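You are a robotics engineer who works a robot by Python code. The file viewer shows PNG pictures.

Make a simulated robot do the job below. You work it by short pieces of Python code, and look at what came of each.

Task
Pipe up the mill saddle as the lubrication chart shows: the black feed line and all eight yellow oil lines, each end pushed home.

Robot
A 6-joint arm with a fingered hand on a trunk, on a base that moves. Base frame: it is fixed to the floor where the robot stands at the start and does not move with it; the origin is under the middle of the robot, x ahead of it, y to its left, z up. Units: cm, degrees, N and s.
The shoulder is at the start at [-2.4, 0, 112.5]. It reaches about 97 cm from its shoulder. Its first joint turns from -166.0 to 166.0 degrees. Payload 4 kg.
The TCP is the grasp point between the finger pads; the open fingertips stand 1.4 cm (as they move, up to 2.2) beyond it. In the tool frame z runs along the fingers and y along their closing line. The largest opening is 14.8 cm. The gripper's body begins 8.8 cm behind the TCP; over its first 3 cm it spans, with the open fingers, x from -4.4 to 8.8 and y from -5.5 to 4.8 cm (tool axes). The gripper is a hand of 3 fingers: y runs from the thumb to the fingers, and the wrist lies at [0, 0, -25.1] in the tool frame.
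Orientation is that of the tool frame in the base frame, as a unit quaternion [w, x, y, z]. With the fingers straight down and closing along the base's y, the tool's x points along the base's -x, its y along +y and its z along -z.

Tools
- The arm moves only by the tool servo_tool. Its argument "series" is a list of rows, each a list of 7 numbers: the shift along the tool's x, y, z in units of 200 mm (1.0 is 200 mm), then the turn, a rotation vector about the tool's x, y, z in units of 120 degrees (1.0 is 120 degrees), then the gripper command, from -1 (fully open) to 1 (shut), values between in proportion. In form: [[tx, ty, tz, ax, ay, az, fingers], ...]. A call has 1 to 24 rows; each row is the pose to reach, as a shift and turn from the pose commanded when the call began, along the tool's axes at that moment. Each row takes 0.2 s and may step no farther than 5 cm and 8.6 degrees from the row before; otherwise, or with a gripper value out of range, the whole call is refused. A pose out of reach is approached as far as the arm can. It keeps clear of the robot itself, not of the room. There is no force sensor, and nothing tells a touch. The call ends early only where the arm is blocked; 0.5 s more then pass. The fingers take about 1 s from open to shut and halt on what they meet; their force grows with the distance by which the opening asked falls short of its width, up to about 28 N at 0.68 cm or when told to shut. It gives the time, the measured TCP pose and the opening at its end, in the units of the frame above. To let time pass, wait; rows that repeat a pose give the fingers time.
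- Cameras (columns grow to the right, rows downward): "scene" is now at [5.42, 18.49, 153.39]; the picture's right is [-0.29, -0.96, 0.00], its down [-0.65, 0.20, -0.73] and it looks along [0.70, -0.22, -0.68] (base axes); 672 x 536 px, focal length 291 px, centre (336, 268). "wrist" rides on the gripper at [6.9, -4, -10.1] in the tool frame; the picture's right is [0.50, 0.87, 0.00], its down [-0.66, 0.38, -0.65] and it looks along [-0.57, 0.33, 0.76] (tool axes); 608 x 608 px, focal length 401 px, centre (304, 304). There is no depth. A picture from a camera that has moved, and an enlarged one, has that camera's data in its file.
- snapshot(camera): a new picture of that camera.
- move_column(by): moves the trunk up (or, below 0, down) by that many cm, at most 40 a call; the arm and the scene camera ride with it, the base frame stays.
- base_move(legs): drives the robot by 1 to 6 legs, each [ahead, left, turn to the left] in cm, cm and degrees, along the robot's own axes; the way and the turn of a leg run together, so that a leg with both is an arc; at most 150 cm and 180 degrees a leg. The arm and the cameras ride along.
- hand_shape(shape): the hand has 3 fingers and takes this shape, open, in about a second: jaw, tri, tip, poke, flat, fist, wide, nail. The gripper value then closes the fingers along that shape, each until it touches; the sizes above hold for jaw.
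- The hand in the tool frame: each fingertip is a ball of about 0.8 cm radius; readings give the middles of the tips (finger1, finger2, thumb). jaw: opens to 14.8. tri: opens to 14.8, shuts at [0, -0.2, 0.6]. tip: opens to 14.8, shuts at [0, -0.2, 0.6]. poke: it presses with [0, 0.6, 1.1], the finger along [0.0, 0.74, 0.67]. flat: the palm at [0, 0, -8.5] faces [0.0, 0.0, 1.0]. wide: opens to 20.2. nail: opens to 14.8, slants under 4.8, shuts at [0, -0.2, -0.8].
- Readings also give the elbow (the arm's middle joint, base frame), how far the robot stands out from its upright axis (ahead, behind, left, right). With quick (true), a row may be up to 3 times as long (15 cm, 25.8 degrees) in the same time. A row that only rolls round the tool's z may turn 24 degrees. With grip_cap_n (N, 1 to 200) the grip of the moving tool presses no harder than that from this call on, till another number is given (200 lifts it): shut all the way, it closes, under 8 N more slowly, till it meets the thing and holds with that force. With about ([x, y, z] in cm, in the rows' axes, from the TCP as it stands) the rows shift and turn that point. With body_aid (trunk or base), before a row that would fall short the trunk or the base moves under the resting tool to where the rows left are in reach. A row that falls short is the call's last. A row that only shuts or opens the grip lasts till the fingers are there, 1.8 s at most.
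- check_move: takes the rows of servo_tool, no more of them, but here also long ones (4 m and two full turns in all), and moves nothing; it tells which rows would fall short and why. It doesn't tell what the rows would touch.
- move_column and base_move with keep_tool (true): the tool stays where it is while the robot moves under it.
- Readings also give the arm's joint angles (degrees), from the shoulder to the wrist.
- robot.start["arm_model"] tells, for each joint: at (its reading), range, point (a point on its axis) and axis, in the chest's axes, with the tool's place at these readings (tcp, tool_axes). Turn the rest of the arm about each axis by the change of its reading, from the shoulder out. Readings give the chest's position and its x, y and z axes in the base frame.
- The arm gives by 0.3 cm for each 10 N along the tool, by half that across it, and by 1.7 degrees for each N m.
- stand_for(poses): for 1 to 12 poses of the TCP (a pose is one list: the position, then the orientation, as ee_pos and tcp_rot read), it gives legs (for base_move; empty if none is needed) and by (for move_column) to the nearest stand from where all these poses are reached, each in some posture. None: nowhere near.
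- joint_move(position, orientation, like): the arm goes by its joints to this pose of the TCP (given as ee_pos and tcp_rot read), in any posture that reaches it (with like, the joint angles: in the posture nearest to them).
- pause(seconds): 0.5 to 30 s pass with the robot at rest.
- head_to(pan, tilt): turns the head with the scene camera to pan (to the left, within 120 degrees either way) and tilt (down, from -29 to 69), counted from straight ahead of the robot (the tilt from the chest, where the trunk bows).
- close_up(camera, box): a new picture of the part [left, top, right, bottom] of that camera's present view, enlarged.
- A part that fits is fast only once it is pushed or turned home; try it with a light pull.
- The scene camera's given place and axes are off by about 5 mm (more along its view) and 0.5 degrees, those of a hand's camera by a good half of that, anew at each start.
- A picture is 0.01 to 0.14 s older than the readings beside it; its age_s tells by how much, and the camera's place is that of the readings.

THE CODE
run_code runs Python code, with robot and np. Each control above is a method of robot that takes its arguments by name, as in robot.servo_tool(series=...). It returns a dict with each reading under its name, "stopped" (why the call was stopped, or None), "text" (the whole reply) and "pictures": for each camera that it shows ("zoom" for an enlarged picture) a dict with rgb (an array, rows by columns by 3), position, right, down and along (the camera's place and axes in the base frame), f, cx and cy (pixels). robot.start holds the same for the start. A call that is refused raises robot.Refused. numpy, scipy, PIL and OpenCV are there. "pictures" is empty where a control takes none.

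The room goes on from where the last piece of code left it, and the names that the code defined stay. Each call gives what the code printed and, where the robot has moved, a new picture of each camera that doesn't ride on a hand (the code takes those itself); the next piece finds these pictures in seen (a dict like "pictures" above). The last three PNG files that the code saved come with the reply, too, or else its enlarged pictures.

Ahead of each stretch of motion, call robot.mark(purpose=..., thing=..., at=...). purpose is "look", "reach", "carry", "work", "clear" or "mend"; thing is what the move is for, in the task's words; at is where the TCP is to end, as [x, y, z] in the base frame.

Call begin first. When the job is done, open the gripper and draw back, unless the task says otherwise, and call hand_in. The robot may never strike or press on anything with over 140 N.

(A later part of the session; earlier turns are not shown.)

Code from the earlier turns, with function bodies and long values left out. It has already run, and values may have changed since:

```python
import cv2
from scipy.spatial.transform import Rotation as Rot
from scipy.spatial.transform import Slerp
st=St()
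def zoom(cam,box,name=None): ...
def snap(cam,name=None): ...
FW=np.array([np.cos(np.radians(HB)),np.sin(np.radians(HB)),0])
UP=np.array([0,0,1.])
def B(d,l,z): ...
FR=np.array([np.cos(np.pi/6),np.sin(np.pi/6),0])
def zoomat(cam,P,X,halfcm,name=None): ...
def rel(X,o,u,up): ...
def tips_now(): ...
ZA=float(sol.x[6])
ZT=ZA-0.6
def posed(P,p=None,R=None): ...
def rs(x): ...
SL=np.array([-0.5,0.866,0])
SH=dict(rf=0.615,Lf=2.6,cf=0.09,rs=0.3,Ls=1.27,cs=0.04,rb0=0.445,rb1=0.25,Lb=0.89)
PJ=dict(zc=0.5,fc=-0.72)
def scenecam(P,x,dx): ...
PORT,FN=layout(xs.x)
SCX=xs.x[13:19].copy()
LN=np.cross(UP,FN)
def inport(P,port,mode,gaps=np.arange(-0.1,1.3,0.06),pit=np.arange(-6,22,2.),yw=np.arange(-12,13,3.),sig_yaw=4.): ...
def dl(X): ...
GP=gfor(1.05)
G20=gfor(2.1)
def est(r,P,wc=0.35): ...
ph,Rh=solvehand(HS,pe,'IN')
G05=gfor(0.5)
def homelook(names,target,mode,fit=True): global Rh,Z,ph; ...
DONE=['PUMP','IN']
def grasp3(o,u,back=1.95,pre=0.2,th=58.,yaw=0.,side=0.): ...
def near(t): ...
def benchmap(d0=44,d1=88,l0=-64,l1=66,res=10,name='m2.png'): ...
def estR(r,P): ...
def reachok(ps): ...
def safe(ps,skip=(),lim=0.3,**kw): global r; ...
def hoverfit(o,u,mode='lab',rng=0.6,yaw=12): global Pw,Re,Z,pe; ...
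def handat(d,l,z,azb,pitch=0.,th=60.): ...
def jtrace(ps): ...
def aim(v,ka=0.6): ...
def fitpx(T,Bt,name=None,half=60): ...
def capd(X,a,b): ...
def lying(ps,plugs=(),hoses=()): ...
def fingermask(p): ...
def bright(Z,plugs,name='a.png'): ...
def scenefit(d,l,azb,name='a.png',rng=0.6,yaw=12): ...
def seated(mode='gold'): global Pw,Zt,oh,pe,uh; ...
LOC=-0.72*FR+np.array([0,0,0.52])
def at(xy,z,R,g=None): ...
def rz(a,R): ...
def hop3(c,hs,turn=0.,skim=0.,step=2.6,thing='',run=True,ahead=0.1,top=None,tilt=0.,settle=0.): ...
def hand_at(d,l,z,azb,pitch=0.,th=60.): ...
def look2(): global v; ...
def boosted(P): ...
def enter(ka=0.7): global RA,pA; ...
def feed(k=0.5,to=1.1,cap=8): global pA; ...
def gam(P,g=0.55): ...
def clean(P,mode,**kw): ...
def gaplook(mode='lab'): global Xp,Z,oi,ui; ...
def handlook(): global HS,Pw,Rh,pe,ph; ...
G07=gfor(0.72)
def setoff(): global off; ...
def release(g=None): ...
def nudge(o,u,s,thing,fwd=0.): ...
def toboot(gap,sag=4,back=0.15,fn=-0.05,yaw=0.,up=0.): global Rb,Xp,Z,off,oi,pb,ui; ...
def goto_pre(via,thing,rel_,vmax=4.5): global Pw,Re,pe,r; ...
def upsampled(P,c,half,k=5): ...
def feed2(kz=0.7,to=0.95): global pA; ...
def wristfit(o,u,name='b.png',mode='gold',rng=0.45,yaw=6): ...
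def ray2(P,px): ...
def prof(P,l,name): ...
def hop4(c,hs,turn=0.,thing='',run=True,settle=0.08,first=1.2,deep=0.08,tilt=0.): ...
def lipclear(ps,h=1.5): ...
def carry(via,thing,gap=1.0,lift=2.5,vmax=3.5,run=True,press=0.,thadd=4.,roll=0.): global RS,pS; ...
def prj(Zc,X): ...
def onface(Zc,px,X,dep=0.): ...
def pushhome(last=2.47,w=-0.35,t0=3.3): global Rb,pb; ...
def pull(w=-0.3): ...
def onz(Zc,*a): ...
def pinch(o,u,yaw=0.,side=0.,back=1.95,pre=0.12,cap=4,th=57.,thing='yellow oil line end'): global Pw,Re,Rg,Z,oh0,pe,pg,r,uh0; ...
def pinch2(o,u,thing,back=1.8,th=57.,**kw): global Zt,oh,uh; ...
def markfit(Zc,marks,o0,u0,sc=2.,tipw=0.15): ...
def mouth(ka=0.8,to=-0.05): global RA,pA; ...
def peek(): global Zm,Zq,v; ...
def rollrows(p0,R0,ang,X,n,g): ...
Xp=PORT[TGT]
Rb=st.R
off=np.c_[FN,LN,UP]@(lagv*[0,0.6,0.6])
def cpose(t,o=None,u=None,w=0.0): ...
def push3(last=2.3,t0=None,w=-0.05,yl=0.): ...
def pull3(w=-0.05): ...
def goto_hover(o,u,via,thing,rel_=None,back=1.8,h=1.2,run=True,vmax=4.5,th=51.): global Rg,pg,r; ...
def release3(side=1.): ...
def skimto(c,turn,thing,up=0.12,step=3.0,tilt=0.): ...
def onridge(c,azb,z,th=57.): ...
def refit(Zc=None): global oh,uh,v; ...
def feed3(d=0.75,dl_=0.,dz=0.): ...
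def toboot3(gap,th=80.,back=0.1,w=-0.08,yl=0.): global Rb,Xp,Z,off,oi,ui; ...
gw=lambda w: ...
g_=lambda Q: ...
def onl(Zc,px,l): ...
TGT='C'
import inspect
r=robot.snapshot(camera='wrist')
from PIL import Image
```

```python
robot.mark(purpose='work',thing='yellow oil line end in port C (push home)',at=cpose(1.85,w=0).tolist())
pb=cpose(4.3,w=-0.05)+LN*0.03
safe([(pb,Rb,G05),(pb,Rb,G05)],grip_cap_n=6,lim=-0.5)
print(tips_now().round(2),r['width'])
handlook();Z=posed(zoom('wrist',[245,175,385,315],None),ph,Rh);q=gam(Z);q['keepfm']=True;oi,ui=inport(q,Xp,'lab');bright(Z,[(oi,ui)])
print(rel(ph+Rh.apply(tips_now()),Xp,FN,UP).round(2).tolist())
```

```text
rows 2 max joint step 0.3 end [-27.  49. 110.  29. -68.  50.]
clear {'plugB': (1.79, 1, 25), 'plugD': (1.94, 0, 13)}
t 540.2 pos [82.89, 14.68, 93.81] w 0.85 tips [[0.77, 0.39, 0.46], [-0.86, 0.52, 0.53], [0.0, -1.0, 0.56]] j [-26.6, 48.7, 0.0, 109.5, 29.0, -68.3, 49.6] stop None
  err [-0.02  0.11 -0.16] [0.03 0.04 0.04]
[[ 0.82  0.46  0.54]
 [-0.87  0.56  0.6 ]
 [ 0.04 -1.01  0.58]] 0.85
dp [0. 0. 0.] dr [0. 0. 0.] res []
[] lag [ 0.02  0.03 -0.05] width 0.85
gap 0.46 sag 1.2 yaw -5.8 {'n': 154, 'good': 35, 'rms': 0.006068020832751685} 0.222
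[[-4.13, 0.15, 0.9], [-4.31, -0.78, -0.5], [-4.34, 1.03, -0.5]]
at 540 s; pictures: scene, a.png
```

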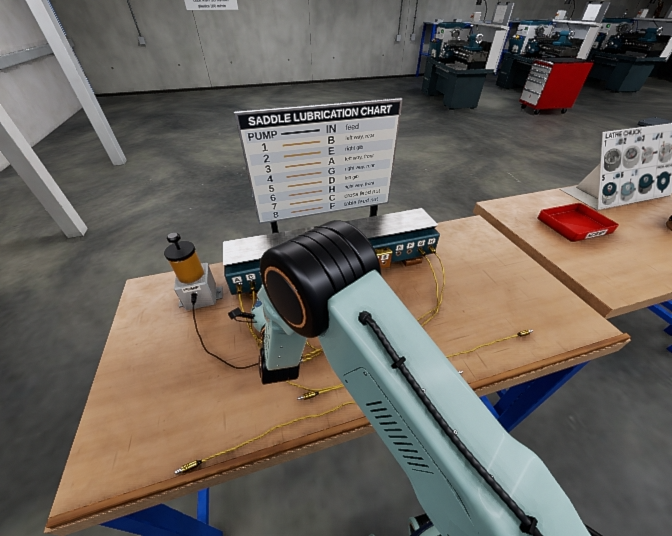

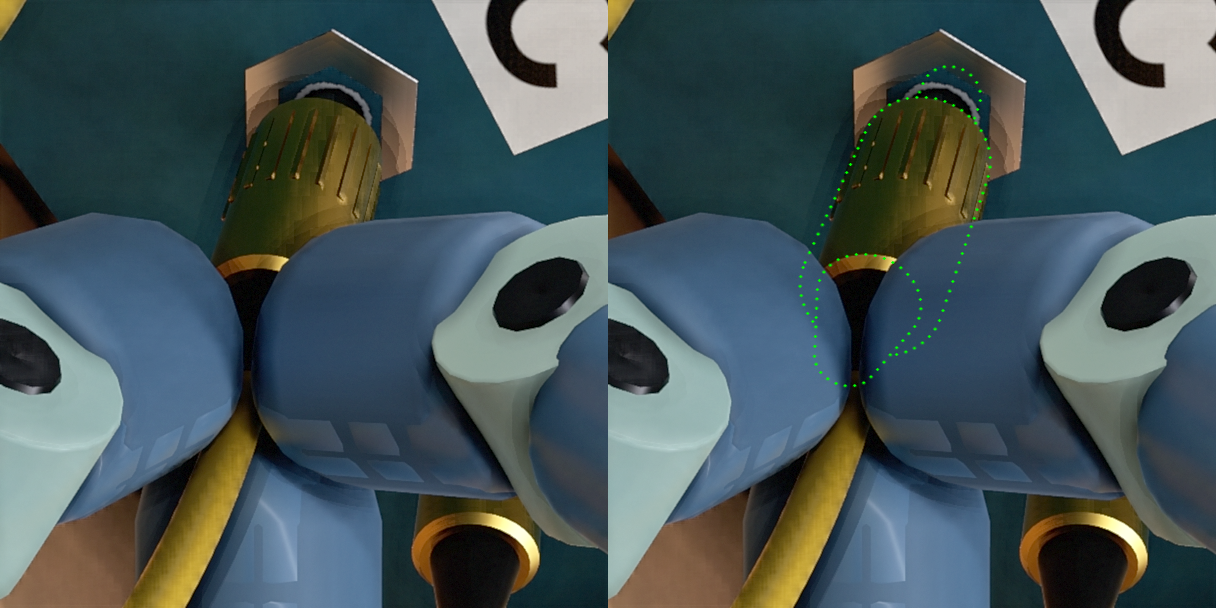

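```python
print(prj(Z,Xp).round(0))
im=np.clip(np.asarray(Z['rgb']).astype(float)**0.7*5.5,0,255).astype(np.uint8).copy()
a=np.linspace(0,2*np.pi,60)
for n in ['C']:
  for rr in (0.36,0.85):
    for x,y in prj(Z,PORT[n]+rr*(np.outer(np.cos(a),LN)+np.outer(np.sin(a),UP))): cv2.circle(im,(int(x),int(y)),1,(255,0,0),-1)
Zb=posed(zoom('wrist',[200,60,440,300],None),ph,Rh)
im2=np.clip(np.asarray(Zb['rgb']).astype(float)**0.7*5.5,0,255).astype(np.uint8).copy()
for n in ['A','B','C']:
  for rr in (0.36,0.85):
    for x,y in prj(Zb,PORT[n]+rr*(np.outer(np.cos(a),LN)+np.outer(np.sin(a),UP))): cv2.circle(im2,(int(x),int(y)),1,(255,0,0),-1)
Image.fromarray(np.hstack([im,im2])).save('a.png')
```

```text
[[331. 132.]]
at 540 s; pictures: a.png
```

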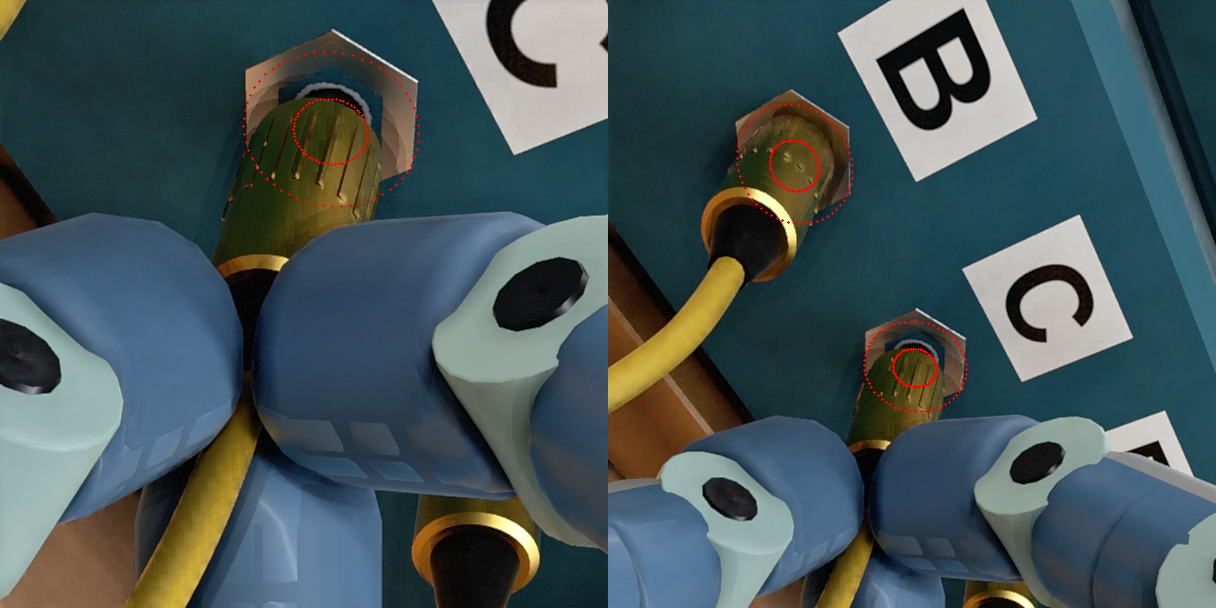

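```python
dv=onface(Z,(331,119),Xp);print(dv)
ph2=ph-np.c_[FN,LN,UP]@dv
Z2=posed(zoom('wrist',[245,175,385,315],None),ph2,Rh);q=gam(Z2);q['keepfm']=True;oi,ui=inport(q,Xp,'lab')
print(rel(ph2+Rh.apply(tips_now()),Xp,FN,UP).round(2).tolist())
print('rel plug',rel(ph2+Rh.apply(tips_now()),oi,ui,UP).round(2).tolist())
bright(Z2,[(oi,ui)])
```

```text
[-0.    0.13  0.07]
gap 0.78 sag -1.0 yaw -5.9 {'n': 152, 'good': 42, 'rms': 0.005923563381158564} 0.235
[[-4.13, 0.02, 0.83], [-4.31, -0.91, -0.57], [-4.34, 0.9, -0.57]]
rel plug [[-3.34, -0.42, 0.75], [-3.4, -1.36, -0.65], [-3.62, 0.43, -0.65]]
at 540 s; pictures: scene, a.png
```

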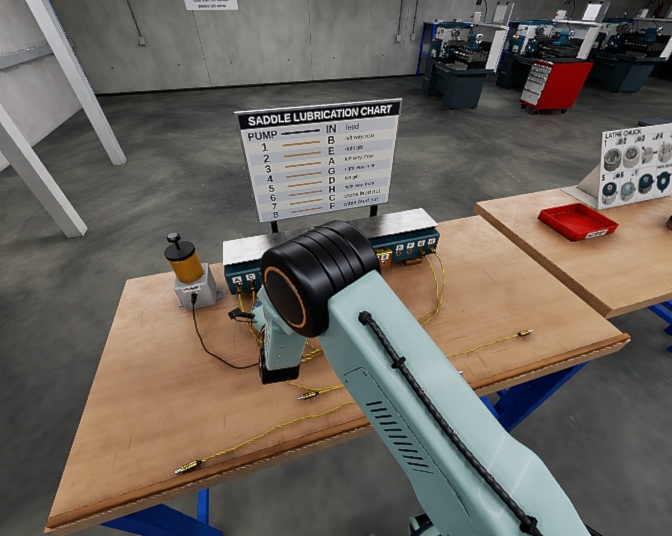

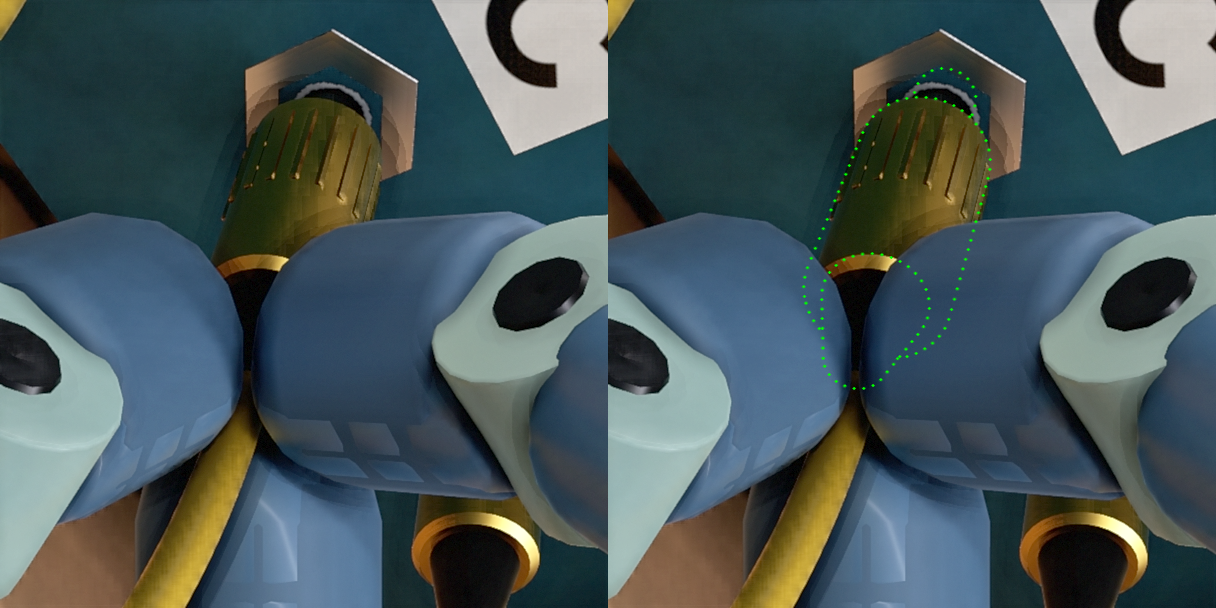

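```python
ts=[3.95,3.6,3.25,2.9,2.55,2.2,1.85]
safe([(cpose(t,w=0),Rb,G05) for t in ts],grip_cap_n=6,lim=-0.5);print(tips_now().round(2));homelook(near(TGT),TGT,'gold');bright(Z,[(Xp,FN)])
```

```text
rows 7 max joint step 0.7 end [-25.  50. 105.  28. -65.  48.]
clear {'saddle': (0.85, 6, 0), 'plugB': (0.56, 6, 27), 'plugD': (0.66, 6, 15), 'table': (2.85, 6, 0)}
t 542.1 pos [84.35, 14.45, 94.08] w 0.99 tips [[0.43, 0.36, 0.24], [-0.84, 0.53, 0.4], [0.04, -0.9, 0.41]] j [-25.8, 49.2, 0.0, 106.8, 28.8, -65.8, 48.5] stop None
  err [-0.98  0.22  0.06] [ 0.04  0.36 -0.04]
[[ 0.55  0.31  0.26]
 [-0.79  0.46  0.45]
 [ 0.02 -0.93  0.45]]
dp [0. 0. 0.] dr [0. 0. 0.] res []
[] lag [-1.08 -0.01  0.09] tips [[-3.1, 0.08, 0.84], [-3.1, -0.73, -0.26], [-3.1, 0.89, -0.26]]
at 542 s; pictures: scene, a.png
```

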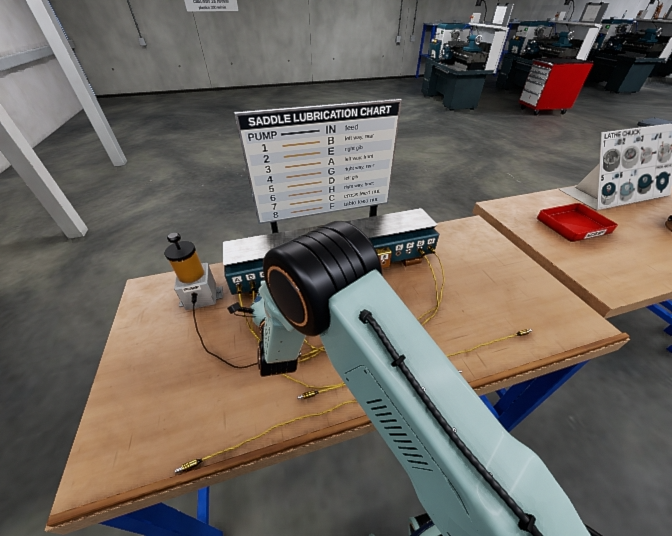

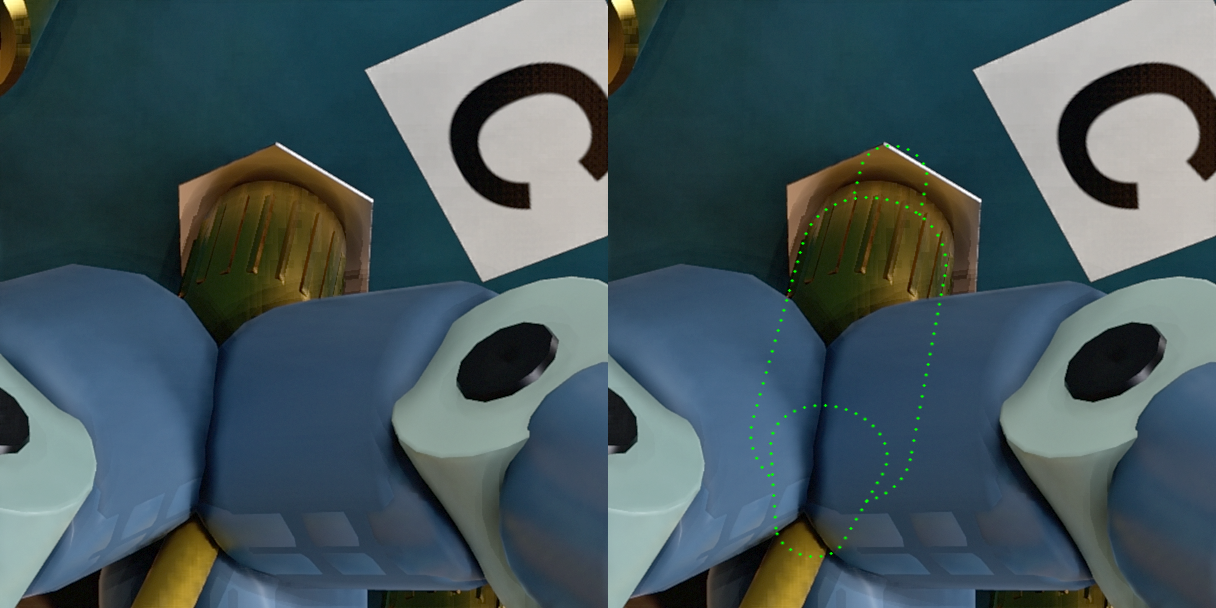

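```python
pull3(w=0)
```

```text
rows 3 max joint step 0.7 end [-26.  49. 108.  29. -67.  49.]
clear {'saddle': (2.1, 0, 0), 'plugB': (1.15, 0, 26), 'plugD': (1.26, 0, 14)}
t 543.2 pos [83.52, 14.52, 94.06] w 0.75 tips [[0.56, 0.26, 0.32], [-0.73, 0.5, 0.45], [-0.06, -0.88, 0.51]] j [-26.3, 48.8, 0.0, 108.4, 28.9, -67.4, 49.2] stop None
  err [0.07 0.05 0.04] [ 0.01  0.   -0.12]
dp [0. 0. 0.] dr [0. 0. 0.] res []
[] lag [0.08 0.01 0.05] tips [[-3.75, 0.07, 0.7], [-3.75, -0.74, -0.3], [-3.75, 0.87, -0.3]]
at 543 s; pictures: scene, a.png
```

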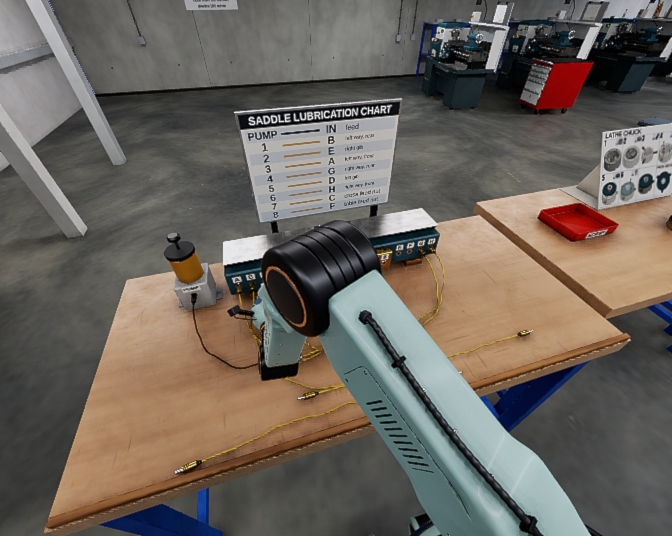

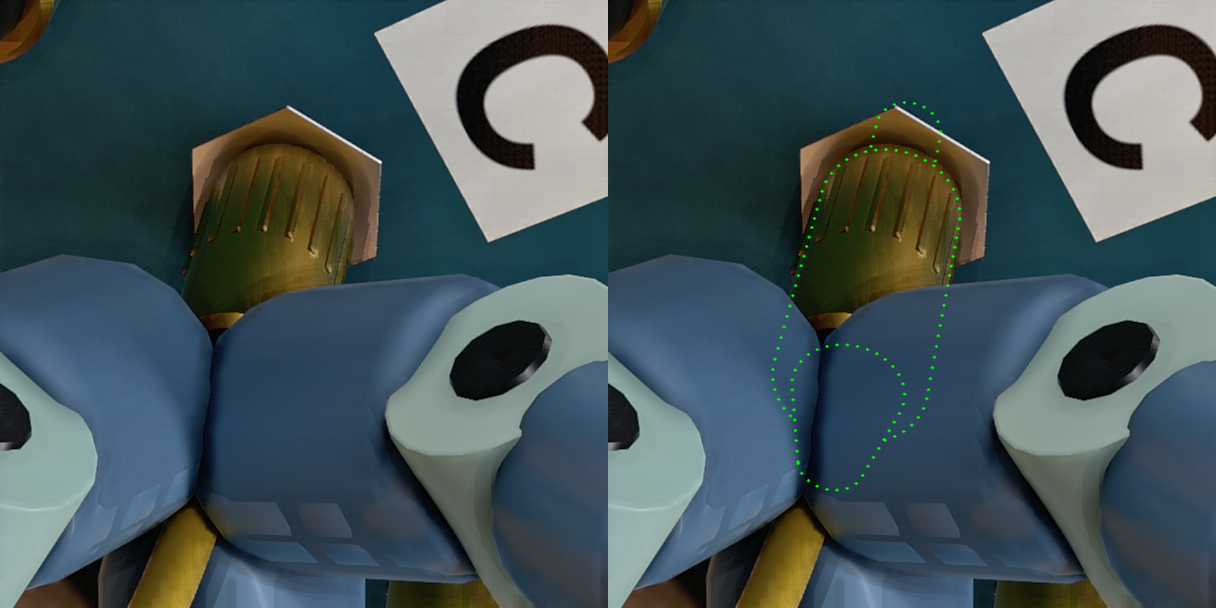

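```python
DONE.append('C')
benchmap(40,90,-50,55,0.1)
```

```text
at 543 s; pictures: none, as the robot has not moved
```

```python
benchmap(40,90,-50,55,12)
```

```text
at 543 s; pictures: m2.png
```

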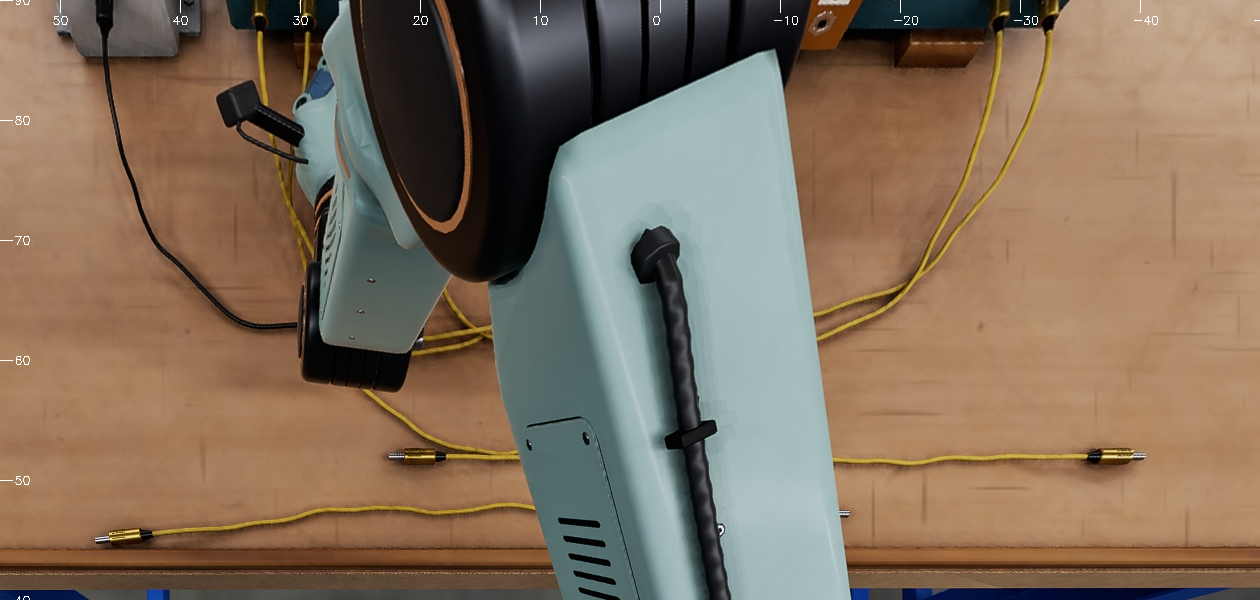

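```python
o=B(55,-0.1,ZA);u=Rot.from_euler('z',-82,degrees=True).apply(FW)
TH='free end of the yellow oil line from C (for port 7)'
al=goto_hover(o,u,[handat(68,14,ZT+13,-40,th=62)],TH,release3(0.2),back=1.65,h=3.5,run=False,th=50)
print(len(al))
```

```text
[[-26.0, 49.0, 108.0, 29.0, -67.0, 49.0], [-28.0, 43.0, 114.0, 31.0, -67.0, 48.0], [-32.0, 34.0, 119.0, 48.0, -64.0, 43.0], [-35.0, 28.0, 120.0, 79.0, -62.0, 32.0], [-33.0, 27.0, 120.0, 101.0, -64.0, 31.0], [-27.0, 28.0, 123.0, 116.0, -63.0, 37.0]] 10.5
rows 17 max joint step 10.5 end [-24.  29. 124. 118. -60.  39.]
clear {}
17
at 543 s; pictures: none, as the robot has not moved
```

```python
goto_hover(o,u,[handat(68,14,ZT+13,-40,th=62)],TH,release3(0.2),back=1.65,h=3.5,th=50)
Pw=snap('wrist');pe=est(r,Pw);Re=estR(r,Pw)
Image.fromarray(np.asarray(Pw['rgb']).astype(np.uint8)).save('a.png')
```

```text
[[-26.0, 49.0, 108.0, 29.0, -67.0, 49.0], [-28.0, 43.0, 114.0, 31.0, -67.0, 48.0], [-32.0, 34.0, 119.0, 48.0, -64.0, 43.0], [-35.0, 28.0, 120.0, 79.0, -62.0, 32.0], [-33.0, 27.0, 120.0, 101.0, -64.0, 31.0], [-27.0, 28.0, 123.0, 116.0, -63.0, 37.0]] 10.5
rows 17 max joint step 10.5 end [-24.  29. 124. 118. -60.  39.]
clear {}
t 547.7 pos [54.54, -5.65, 93.17] w 1.94 tips [[1.63, 0.89, 0.56], [-1.46, 0.93, 0.57], [-0.01, -1.8, 0.57]] j [-23.9, 29.3, 0.0, 124.2, 117.5, -60.2, 39.6] stop None
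  err [ 0.03 -0.08  0.04] [ 0.08 -0.2  -0.14]
at 548 s; pictures: scene, a.png
```

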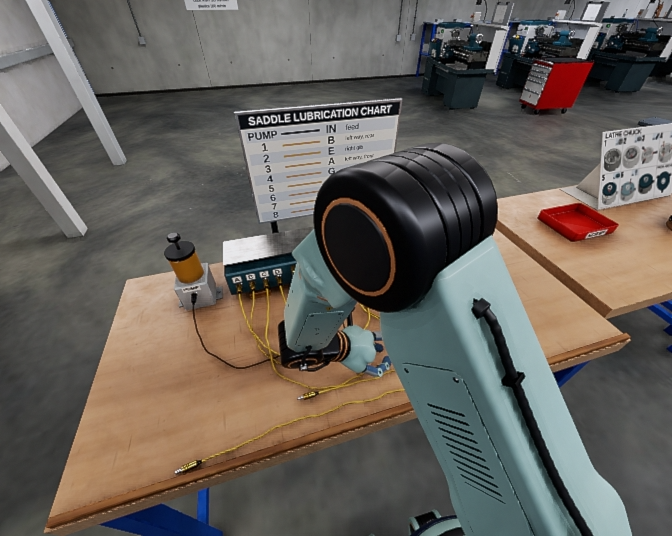

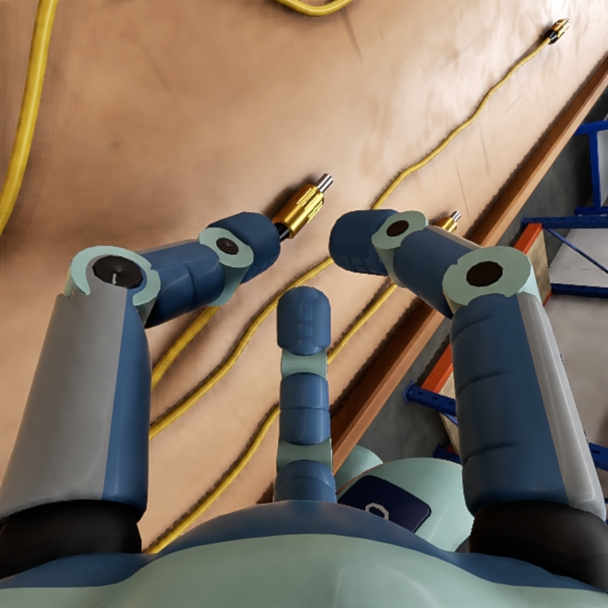

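```python
o,u,im1=fitpx((330,178),(280,232),half=60)
o,u=wristfit(o,u,name=None)
P=posed(Pw,pe,Re)
H2px=[(150,432),(190,398),(225,368),(250,330),(275,302),(330,260),(380,203),(398,178),(430,158),(470,120),(510,75),(545,42)]
H2=[dl(onz(P,p,ZT+0.23))[:2] for p in H2px];print(np.round(H2,1).tolist())
H1px=[(150,552),(200,505),(245,455),(275,412),(330,358),(390,290)]
H1=[dl(onz(P,p,ZT+0.23))[:2] for p in H1px];print(np.round(H1,1).tolist())
H3px=[(155,378),(185,340),(212,312)]
H3=[dl(onz(P,p,ZT+0.23))[:2] for p in H3px];print(np.round(H3,1).tolist())
print('L1R tip',dl(onz(P,(458,213),ZA)))
print(np.round([rel(B(d,l,ZA),o,u,UP)[0][:2] for d,l in H2[:8]],1).tolist())
Zl=posed(zoom('wrist',[380,130,580,330],None),pe,Re)
Image.fromarray(np.hstack([im1,np.asarray(Zl['rgb']).astype(np.uint8)])).save('a.png')
```

```text
len 4.101082108814095
good [104, 102, 57, 57, 52, 45, 45, 37, 26] score 0.453
[54.99 -4.34 88.65] az bench -83.5
good [88, 72, 53, 43, 39, 38, 29, 24, 21] score 0.337
[55.04 -4.34 88.65] -82.7
[[51.8, 7.9], [51.6, 6.0], [51.4, 4.0], [51.9, 2.1], [52.0, 0.3], [51.5, -3.8], [51.8, -8.8], [52.1, -11.0], [51.5, -14.7], [51.4, -20.5], [51.6, -27.9], [51.5, -35.6]]
[[47.8, 11.0], [47.4, 8.6], [47.2, 5.8], [47.5, 3.4], [47.0, -0.8], [46.8, -7.0]]
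[[53.4, 6.4], [53.7, 4.6], [53.9, 3.0]]
L1R tip [ 46.86 -15.55  88.64]
[[-12.5, -1.6], [-10.6, -2.1], [-8.8, -2.5], [-6.8, -2.3], [-5.0, -2.4], [-1.0, -3.4], [4.0, -3.8], [6.3, -3.7]]
at 548 s; pictures: a.png
```

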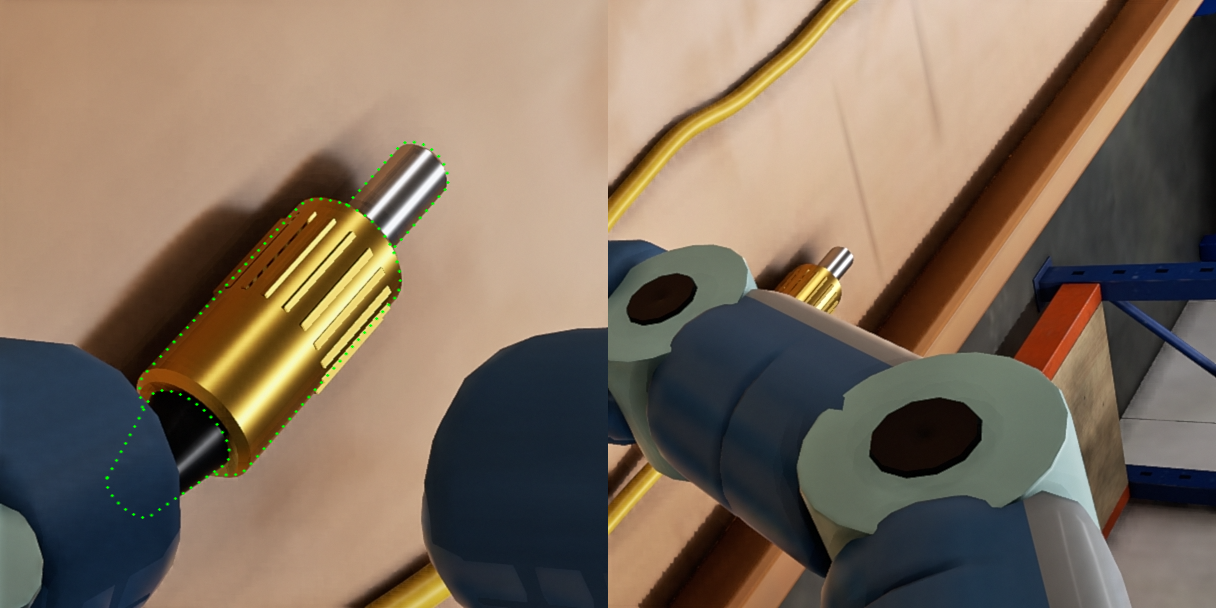

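```python
u[2]=0;u/=np.linalg.norm(u);o[2]=ZA
for th in (48,50,52):
    pg_,Rg_=grasp3(o,u,back=1.65,pre=0.15,th=th)
    lying([(pg_,Rg_,G20),(pg_,Rg_,0.85)],hoses=[H2,H1])
# lip edges in the zoom
for nm,px,z in [('inner foot',(880-608,322),ZT),('inner foot',(1120-608,5),ZT),('inner top',(922-608,350),ZT+1.5),('inner top',(1178-608,0),ZT+1.5),('outer top',(948-608,362),ZT+1.5),('outer top',(1200-608,8),ZT+1.5)]:
    print(nm,dl(onz(Zl,px,z)).round(2))
print(PJ,LOC,FR,SL,GP,G20,G07)
```

```text
lying {'hose0': (-0.15, 0, 15), 'hose1': (2.43, 0, 19)}
lying {'hose0': (-0.21, 0, 15), 'hose1': (2.33, 0, 19)}
lying {'hose0': (-0.28, 0, 15), 'hose1': (2.23, 0, 19)}
inner foot [ 43.77 -17.24  88.04]
inner foot [ 43.82 -34.77  88.04]
inner top [ 43.68 -16.19  89.54]
inner top [ 43.54 -35.07  89.54]
outer top [ 42.58 -17.24  89.54]
outer top [ 42.4  -36.94  89.54]
{'zc': 0.5, 'fc': -0.72} [-0.62 -0.36  0.52] [0.87 0.5  0.  ] [-0.5   0.87  0.  ] 0.8581081081081081 0.7162162162162162 0.9027027027027027
at 548 s; pictures: none, as the robot has not moved
```

```python
lf=np.cross(UP,u)
for s,dy in ((0.7,3),(1.0,5),(1.3,6)):
    u_=Rot.from_euler('z',dy,degrees=True).apply(u);o_=o-u*1.65+lf*s+u_*1.65
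    pg_,Rg_=grasp3(o_,u_,back=1.65,pre=0.15,th=50)
    print(s,end=' ');lying([(pg_,Rg_,G20),(pg_,Rg_,0.85)],hoses=[H2])
for h in (0.45,0.6,0.75):
    pg_,Rg_=grasp3(o,u,back=1.65,pre=0.15,th=48);lying([(pg_+UP*h,Rg_,G20)],hoses=[H2],plugs=[(o,u)])
Zh=posed(zoom('wrist',[200,190,400,390],None),pe,Re);Image.fromarray(np.asarray(Zh['rgb']).astype(np.uint8)).save('a.png')
```

```text
0.7 lying {'hose0': (0.03, 0, 15)}
1.0 lying {'hose0': (0.15, 0, 17)}
1.3 lying {'hose0': (0.22, 0, 17)}
lying {'plug0': (0.15, 0, 12), 'hose0': (0.24, 0, 14)}
lying {'plug0': (0.19, 0, 12), 'hose0': (0.38, 0, 14)}
lying {'plug0': (0.24, 0, 12), 'hose0': (0.51, 0, 14)}
at 548 s; pictures: a.png
```

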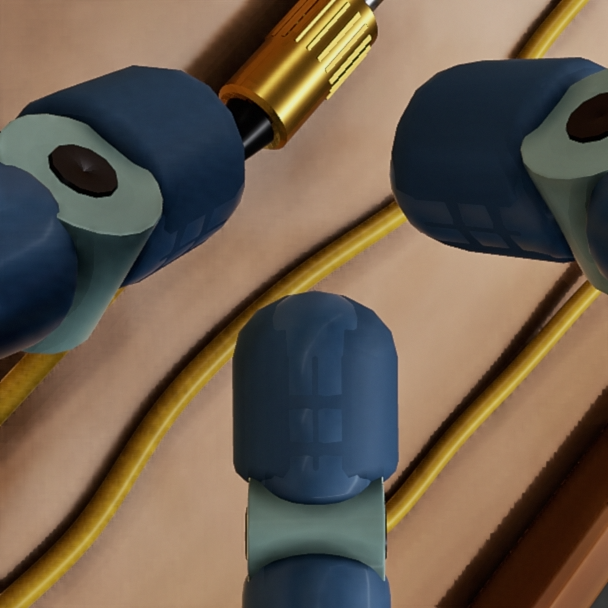

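```python
pg,Rg=grasp3(o,u,back=1.65,pre=0.15,th=49)
u_=Rot.from_euler('z',7,degrees=True).apply(u);o_=o-u*1.65+lf*1.7+u_*1.65
p2,R2=grasp3(o_,u_,back=1.65,pre=0.15,th=49);S=Slerp([0,1],Rot.concatenate([Rg,R2]))
dd=(pe-st.p)*0.6
ps=[(st.p*0.55+pg*0.45+UP*1.2,Rg,G20),(pg+UP*1.9-dd,Rg,G20),(pg+UP*0.9-dd,Rg,G20),(pg+UP*0.52-dd,Rg,G20)]+[(pg+(p2-pg)*f+UP*(0.52-0.12*f)-dd,S(f),G20) for f in (0.25,0.6,0.9,1.0)]
lying(ps[:4],hoses=[H2],plugs=[(o,u)]);lying(ps[4:],hoses=[H2])
robot.mark(purpose='reach',thing=TH,at=p2.tolist());safe(ps,grip_cap_n=200)
o,u=hoverfit(o_-lf*0.1,u_)
```

```text
lying {'plug0': (0.15, 3, 24), 'hose0': (0.27, 3, 14)}
lying {'hose0': (0.37, 0, 15)}
rows 8 max joint step 4.0 end [-18.  32. 127. 104. -53.  43.]
clear {}
t 549.7 pos [55.75, -9.72, 90.11] w 2.06 tips [[1.63, 0.89, 0.56], [-1.46, 0.93, 0.57], [-0.02, -1.92, 0.62]] j [-17.6, 31.9, 0.0, 127.1, 104.1, -53.4, 43.0] stop None
  err [0.03 0.03 0.12] [-0.01 -0.05 -0.03]
est-cmd [ 0.01 -0.03  0.09]
good [103, 102, 58, 54, 42, 40, 39, 36, 30] score 0.46
[56.83 -3.88 88.64] -79.4 moved [[-0.21  0.06 -0.  ]]
free z [56.82 -3.87 88.63] pitch -1.7 105
at 550 s; pictures: scene, a.png
```

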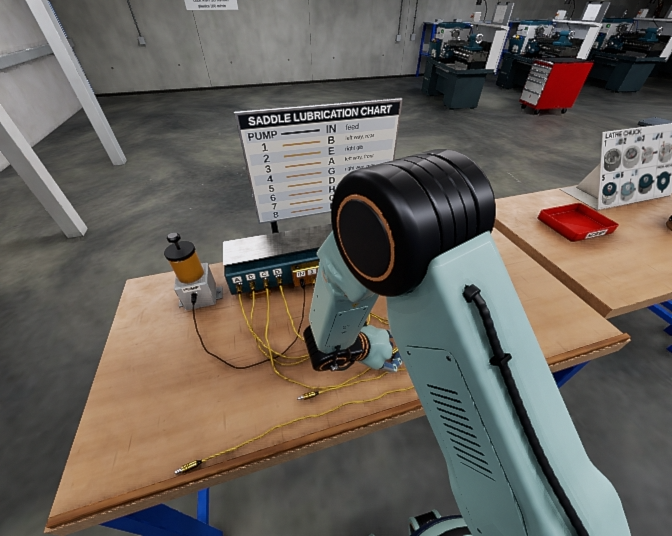

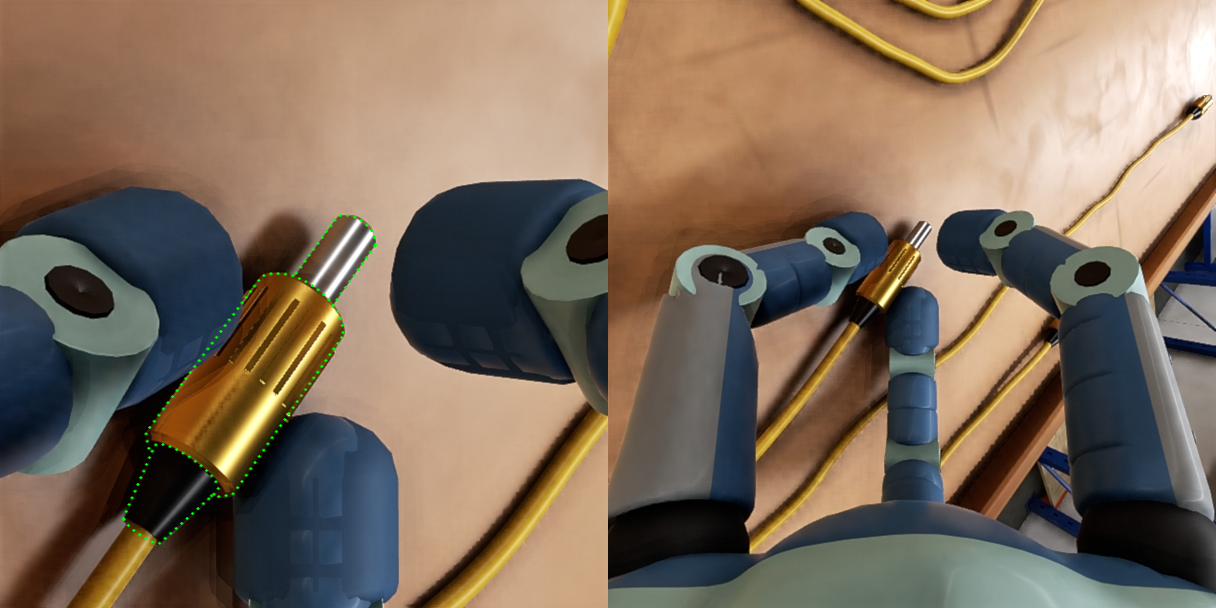

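```python
P=posed(Pw,pe,Re)
H2px=[(143,543),(185,505),(230,447),(272,405),(335,358),(365,330),(392,290),(470,222),(497,196),(520,168),(560,128)]
H2=[dl(onz(P,p,ZT+0.23))[:2] for p in H2px];print(np.round(H2,2).tolist())
u[2]=0;u/=np.linalg.norm(u);o[2]=ZA
pg_,Rg_=grasp3(o,u,back=1.65,pre=0.15,th=49);c=lying([(pg_,Rg_,G20),(pg_,Rg_,0.85)],hoses=[H2])
assert c['hose0'][0]>0.22
pinch2(o,u,TH,back=1.65,pre=0.15,th=49)
```

```text
[[51.6, 5.95], [51.5, 4.36], [51.97, 2.07], [52.03, -0.12], [51.48, -3.72], [51.41, -5.9], [52.02, -8.4], [51.64, -16.39], [51.62, -20.02], [51.97, -23.67], [52.07, -31.14]]
lying {'hose0': (0.29, 0, 17)}
rows 4 max joint step 3.6 end [-18.  32. 129. 101. -53.  45.]
clear {}
t 551.1 pos [55.53, -9.56, 89.71] w 1.51 tips [[0.92, 0.5, 0.28], [-1.08, 0.9, 0.53], [0.02, -1.29, 0.47]] j [-18.1, 31.9, 0.0, 129.2, 100.1, -52.6, 45.7] stop None
  err [-0.04  0.01  0.18] [-0.15 -0.52  0.28]
lag [-0.05 -0.06  0.26] tips [[-0.61, 0.0, 1.71], [-1.53, -1.26, 0.41], [-1.62, 1.19, 0.31]] half 1.23 R1 1.06 swivel 0.14
s0 -0.03 th,yaw,back,w,s [51.42 -2.3   1.69  0.14 -0.01] {'good': 97, 'spigot': 32, 'of': 112} [97, 94, 92, 80, 73, 73]
tips rel plug [[-0.7, 0.07, 1.61], [-1.62, -1.2, 0.32], [-1.61, 1.24, 0.13]]
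width 1.51
at 551 s; pictures: scene, a.png
```

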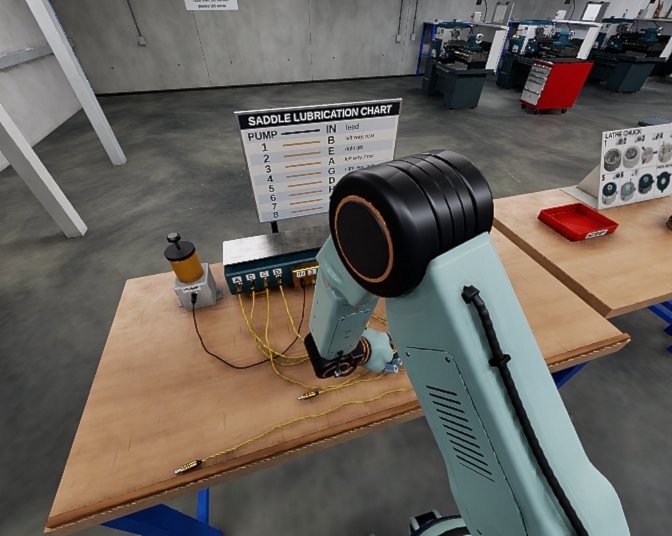

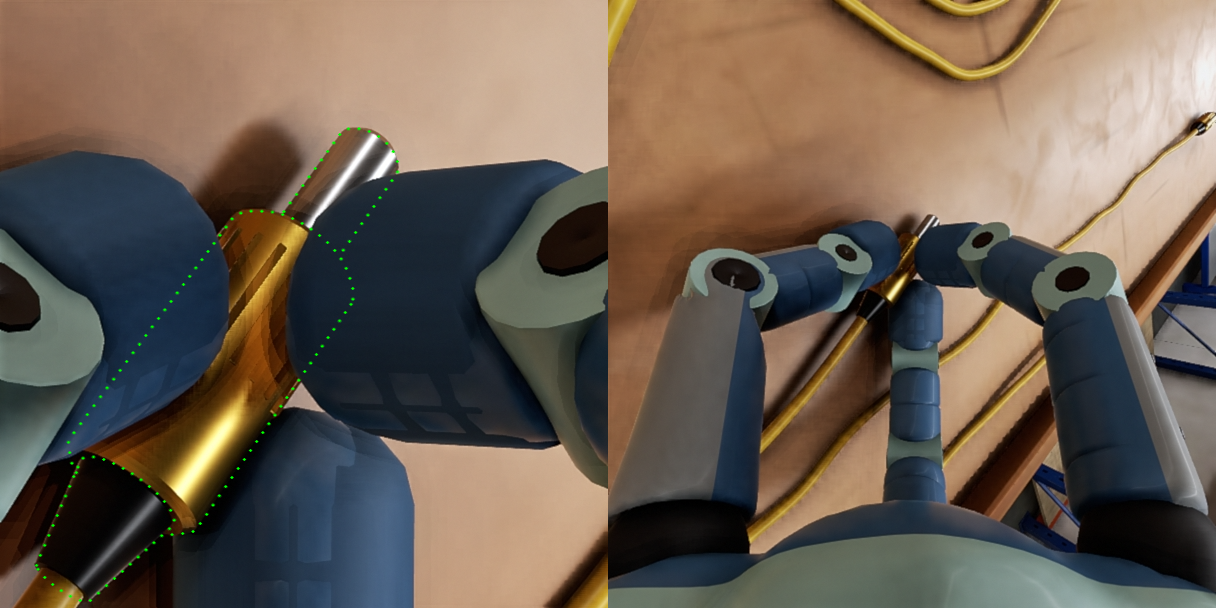

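```python
for k in range(3):
    t=tips_now();print(t.round(2).tolist(),round(t[0]@FR,2))
P=posed(Pw,pe,Re)
Zh=posed(zoom('wrist',[230,250,430,450],None),pe,Re);Image.fromarray(np.asarray(Zh['rgb']).astype(np.uint8)).save('a.png')
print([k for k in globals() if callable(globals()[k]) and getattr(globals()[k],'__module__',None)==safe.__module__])
```

```text
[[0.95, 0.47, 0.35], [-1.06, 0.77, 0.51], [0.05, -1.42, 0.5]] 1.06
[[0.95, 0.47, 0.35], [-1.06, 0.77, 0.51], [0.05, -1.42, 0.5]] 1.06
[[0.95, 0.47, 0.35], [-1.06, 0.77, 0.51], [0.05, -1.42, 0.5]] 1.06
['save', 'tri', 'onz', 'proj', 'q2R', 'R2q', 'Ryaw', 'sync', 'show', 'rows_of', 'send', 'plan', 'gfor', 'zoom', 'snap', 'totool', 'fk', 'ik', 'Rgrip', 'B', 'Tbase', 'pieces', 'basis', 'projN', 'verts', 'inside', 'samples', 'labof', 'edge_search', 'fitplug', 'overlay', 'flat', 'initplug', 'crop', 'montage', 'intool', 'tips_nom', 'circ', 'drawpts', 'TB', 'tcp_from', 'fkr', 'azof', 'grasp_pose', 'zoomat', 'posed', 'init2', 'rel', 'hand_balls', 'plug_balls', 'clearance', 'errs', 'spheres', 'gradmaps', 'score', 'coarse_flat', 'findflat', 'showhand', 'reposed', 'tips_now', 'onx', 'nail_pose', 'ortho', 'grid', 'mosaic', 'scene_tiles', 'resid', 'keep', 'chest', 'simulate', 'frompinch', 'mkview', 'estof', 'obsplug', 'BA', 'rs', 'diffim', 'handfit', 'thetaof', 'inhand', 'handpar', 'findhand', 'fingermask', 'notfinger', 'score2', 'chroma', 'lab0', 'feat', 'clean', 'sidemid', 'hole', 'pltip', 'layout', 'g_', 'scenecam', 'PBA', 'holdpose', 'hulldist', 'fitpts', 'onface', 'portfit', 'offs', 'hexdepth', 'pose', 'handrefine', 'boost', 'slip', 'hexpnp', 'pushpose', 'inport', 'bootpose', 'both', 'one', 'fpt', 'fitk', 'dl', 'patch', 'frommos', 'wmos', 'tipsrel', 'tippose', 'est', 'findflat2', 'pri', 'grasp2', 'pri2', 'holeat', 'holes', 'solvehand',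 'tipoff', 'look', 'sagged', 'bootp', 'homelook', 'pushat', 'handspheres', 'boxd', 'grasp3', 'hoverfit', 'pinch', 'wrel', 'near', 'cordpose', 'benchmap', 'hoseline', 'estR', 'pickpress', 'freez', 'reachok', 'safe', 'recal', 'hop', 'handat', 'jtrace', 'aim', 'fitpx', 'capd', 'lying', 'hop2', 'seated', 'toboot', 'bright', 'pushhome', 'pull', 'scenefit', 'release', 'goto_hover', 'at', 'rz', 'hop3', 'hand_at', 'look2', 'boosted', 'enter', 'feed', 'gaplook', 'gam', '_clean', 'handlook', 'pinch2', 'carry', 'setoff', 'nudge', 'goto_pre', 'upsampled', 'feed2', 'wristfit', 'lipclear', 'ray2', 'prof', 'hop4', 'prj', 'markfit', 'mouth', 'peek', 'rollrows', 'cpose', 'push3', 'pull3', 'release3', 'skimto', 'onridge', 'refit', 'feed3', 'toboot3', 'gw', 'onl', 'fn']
at 551 s; pictures: scene, a.png
```

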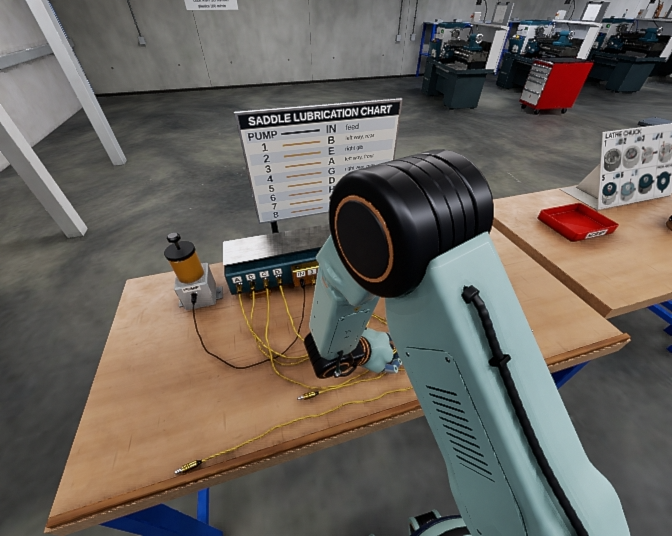

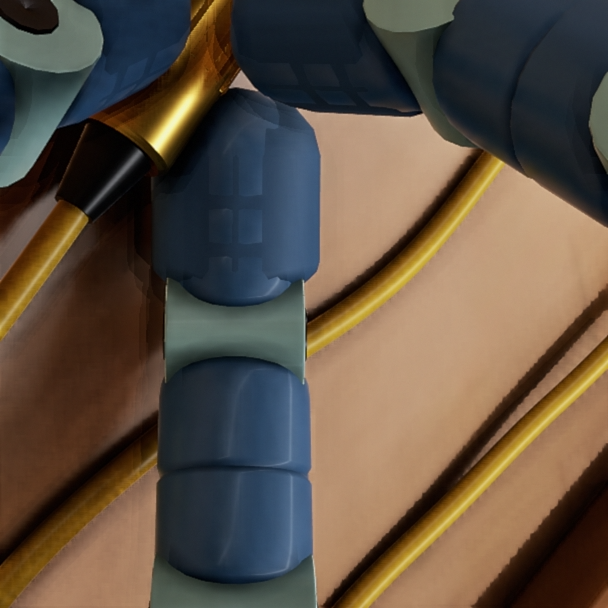

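```python
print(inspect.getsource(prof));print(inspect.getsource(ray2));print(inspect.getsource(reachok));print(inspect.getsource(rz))
P=posed(Pw,pe,Re);print('cam',dl(P['position']))
for l in (0,-3,-6,-9,-25,-30): print(l,np.round(prj(P,B(43.1,l,ZT+1.5))))
Za=posed(zoom('wrist',[340,400,460,520],None),pe,Re);Zb=posed(zoom('wrist',[500,160,608,268],None),pe,Re)
ims=[]
for Zz in (Za,Zb):
    im=np.clip((np.asarray(Zz['rgb'])/255.)**0.6*255,0,255).astype(np.uint8).copy()
    for d,z,col in ((43.85,0,(255,0,0)),(43.85,1.5,(0,255,0)),(42.4,1.5,(0,128,255))):
        for l in np.arange(-45,5,0.5):
            x,y=prj(Zz,B(d,l,ZT+z));cv2.circle(im,(int(x),int(y)),2,col,-1)
    ims.append(im)
Image.fromarray(np.hstack(ims)).save('a.png')
```

```text
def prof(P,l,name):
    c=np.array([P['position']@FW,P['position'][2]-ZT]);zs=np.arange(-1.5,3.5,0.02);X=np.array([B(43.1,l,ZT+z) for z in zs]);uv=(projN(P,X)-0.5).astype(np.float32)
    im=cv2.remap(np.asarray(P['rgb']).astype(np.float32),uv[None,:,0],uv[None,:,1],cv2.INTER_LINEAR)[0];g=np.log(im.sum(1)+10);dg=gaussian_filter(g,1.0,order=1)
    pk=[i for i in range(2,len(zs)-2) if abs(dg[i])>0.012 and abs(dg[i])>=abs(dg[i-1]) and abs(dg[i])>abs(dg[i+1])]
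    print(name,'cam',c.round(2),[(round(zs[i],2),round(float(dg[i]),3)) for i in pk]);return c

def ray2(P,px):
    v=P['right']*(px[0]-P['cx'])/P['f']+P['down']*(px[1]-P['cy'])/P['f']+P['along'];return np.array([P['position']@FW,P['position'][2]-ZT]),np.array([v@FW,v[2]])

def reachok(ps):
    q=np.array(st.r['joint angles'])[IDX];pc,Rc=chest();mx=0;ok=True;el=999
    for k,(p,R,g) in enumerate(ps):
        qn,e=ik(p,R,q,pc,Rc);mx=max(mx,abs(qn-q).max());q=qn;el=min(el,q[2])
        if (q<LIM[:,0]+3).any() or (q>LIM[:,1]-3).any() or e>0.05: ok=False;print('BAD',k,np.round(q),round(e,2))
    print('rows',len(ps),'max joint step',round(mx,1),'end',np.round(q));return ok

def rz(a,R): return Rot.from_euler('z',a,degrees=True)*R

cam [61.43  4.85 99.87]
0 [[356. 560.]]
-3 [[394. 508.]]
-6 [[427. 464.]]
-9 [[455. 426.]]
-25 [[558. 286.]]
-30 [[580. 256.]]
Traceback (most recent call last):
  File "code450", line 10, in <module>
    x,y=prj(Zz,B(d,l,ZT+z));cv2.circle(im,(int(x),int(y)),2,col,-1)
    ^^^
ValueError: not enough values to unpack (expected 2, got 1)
at 551 s; pictures: 2747_zoom.png, 2748_zoom.png
```

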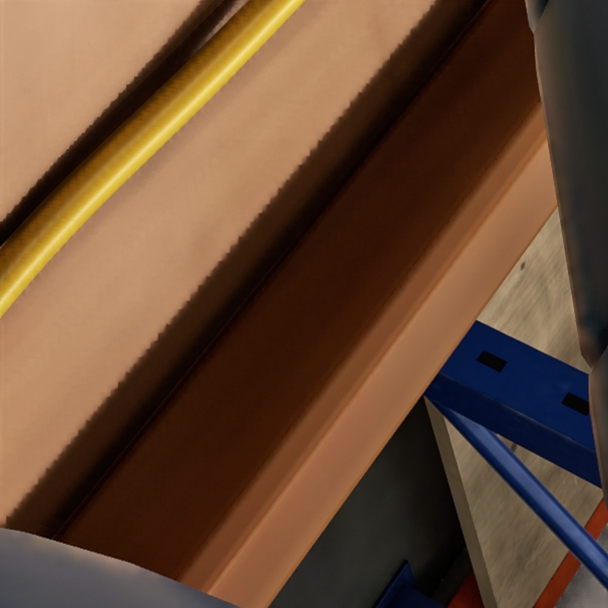

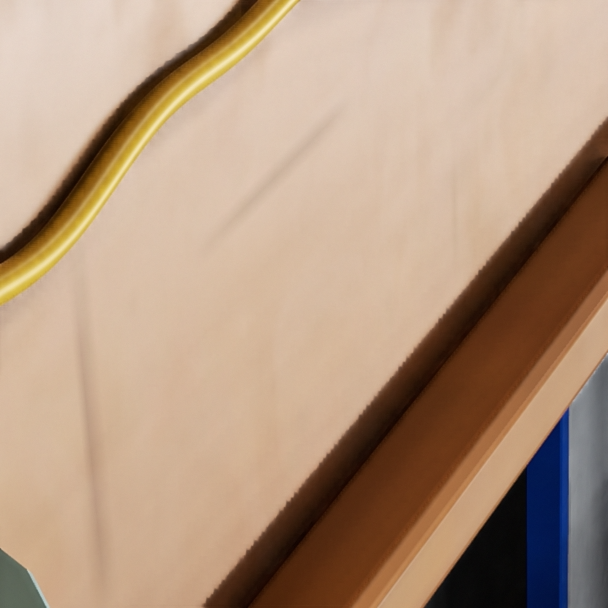

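```python
for nm,Zz,px,z in [('foot',Za,(55,538),0),('foot',Za,(488,0),0),('foot',Zb,(248,607),0),('foot',Zb,(607,160),0),
  ('bev lo',Za,(178,578),1.35),('bev hi',Za,(210,595),1.5),('outer',Za,(270,605),1.5),('outer',Za,(557,205),1.5),('bev lo',Zb,(355,607),1.35),('bev hi',Zb,(383,607),1.5),('outer',Zb,(432,607),1.5),('outer',Zb,(607,352),1.5)]:
    print(nm,dl(onz(Zz,px,ZT+z)).round(2))
Ps=snap('scene');Zs=scenecam(zoomat('scene',Ps,B(43,25,ZT+1),8,None),SCX,0)
print(dl(Zs['position']));im=np.asarray(Zs['rgb']).astype(np.uint8).copy()
for d,z,col in ((43.85,1.5,(0,255,0)),(42.4,1.5,(0,128,255)),(42.4,0,(255,0,0))):
    for l in np.arange(10,40,1.):
        x,y=prj(Zs,B(d,l,ZT+z))[0];cv2.circle(im,(int(x),int(y)),2,col,-1)
Image.fromarray(im).save('a.png')
```

```text
foot [43.7  -1.66 88.04]
foot [43.76 -9.78 88.04]
foot [ 43.75 -26.5   88.04]
foot [ 43.85 -43.51  88.04]
bev lo [43.86 -1.95 89.39]
bev hi [43.52 -2.12 89.54]
outer [42.57 -2.73 89.54]
outer [42.63 -8.28 89.54]
bev lo [ 43.85 -26.52  89.39]
bev hi [ 43.54 -27.11  89.54]
outer [ 42.5  -29.06  89.54]
outer [ 42.75 -37.53  89.54]
[ 23.23  22.17 152.95]
at 551 s; pictures: a.png
```

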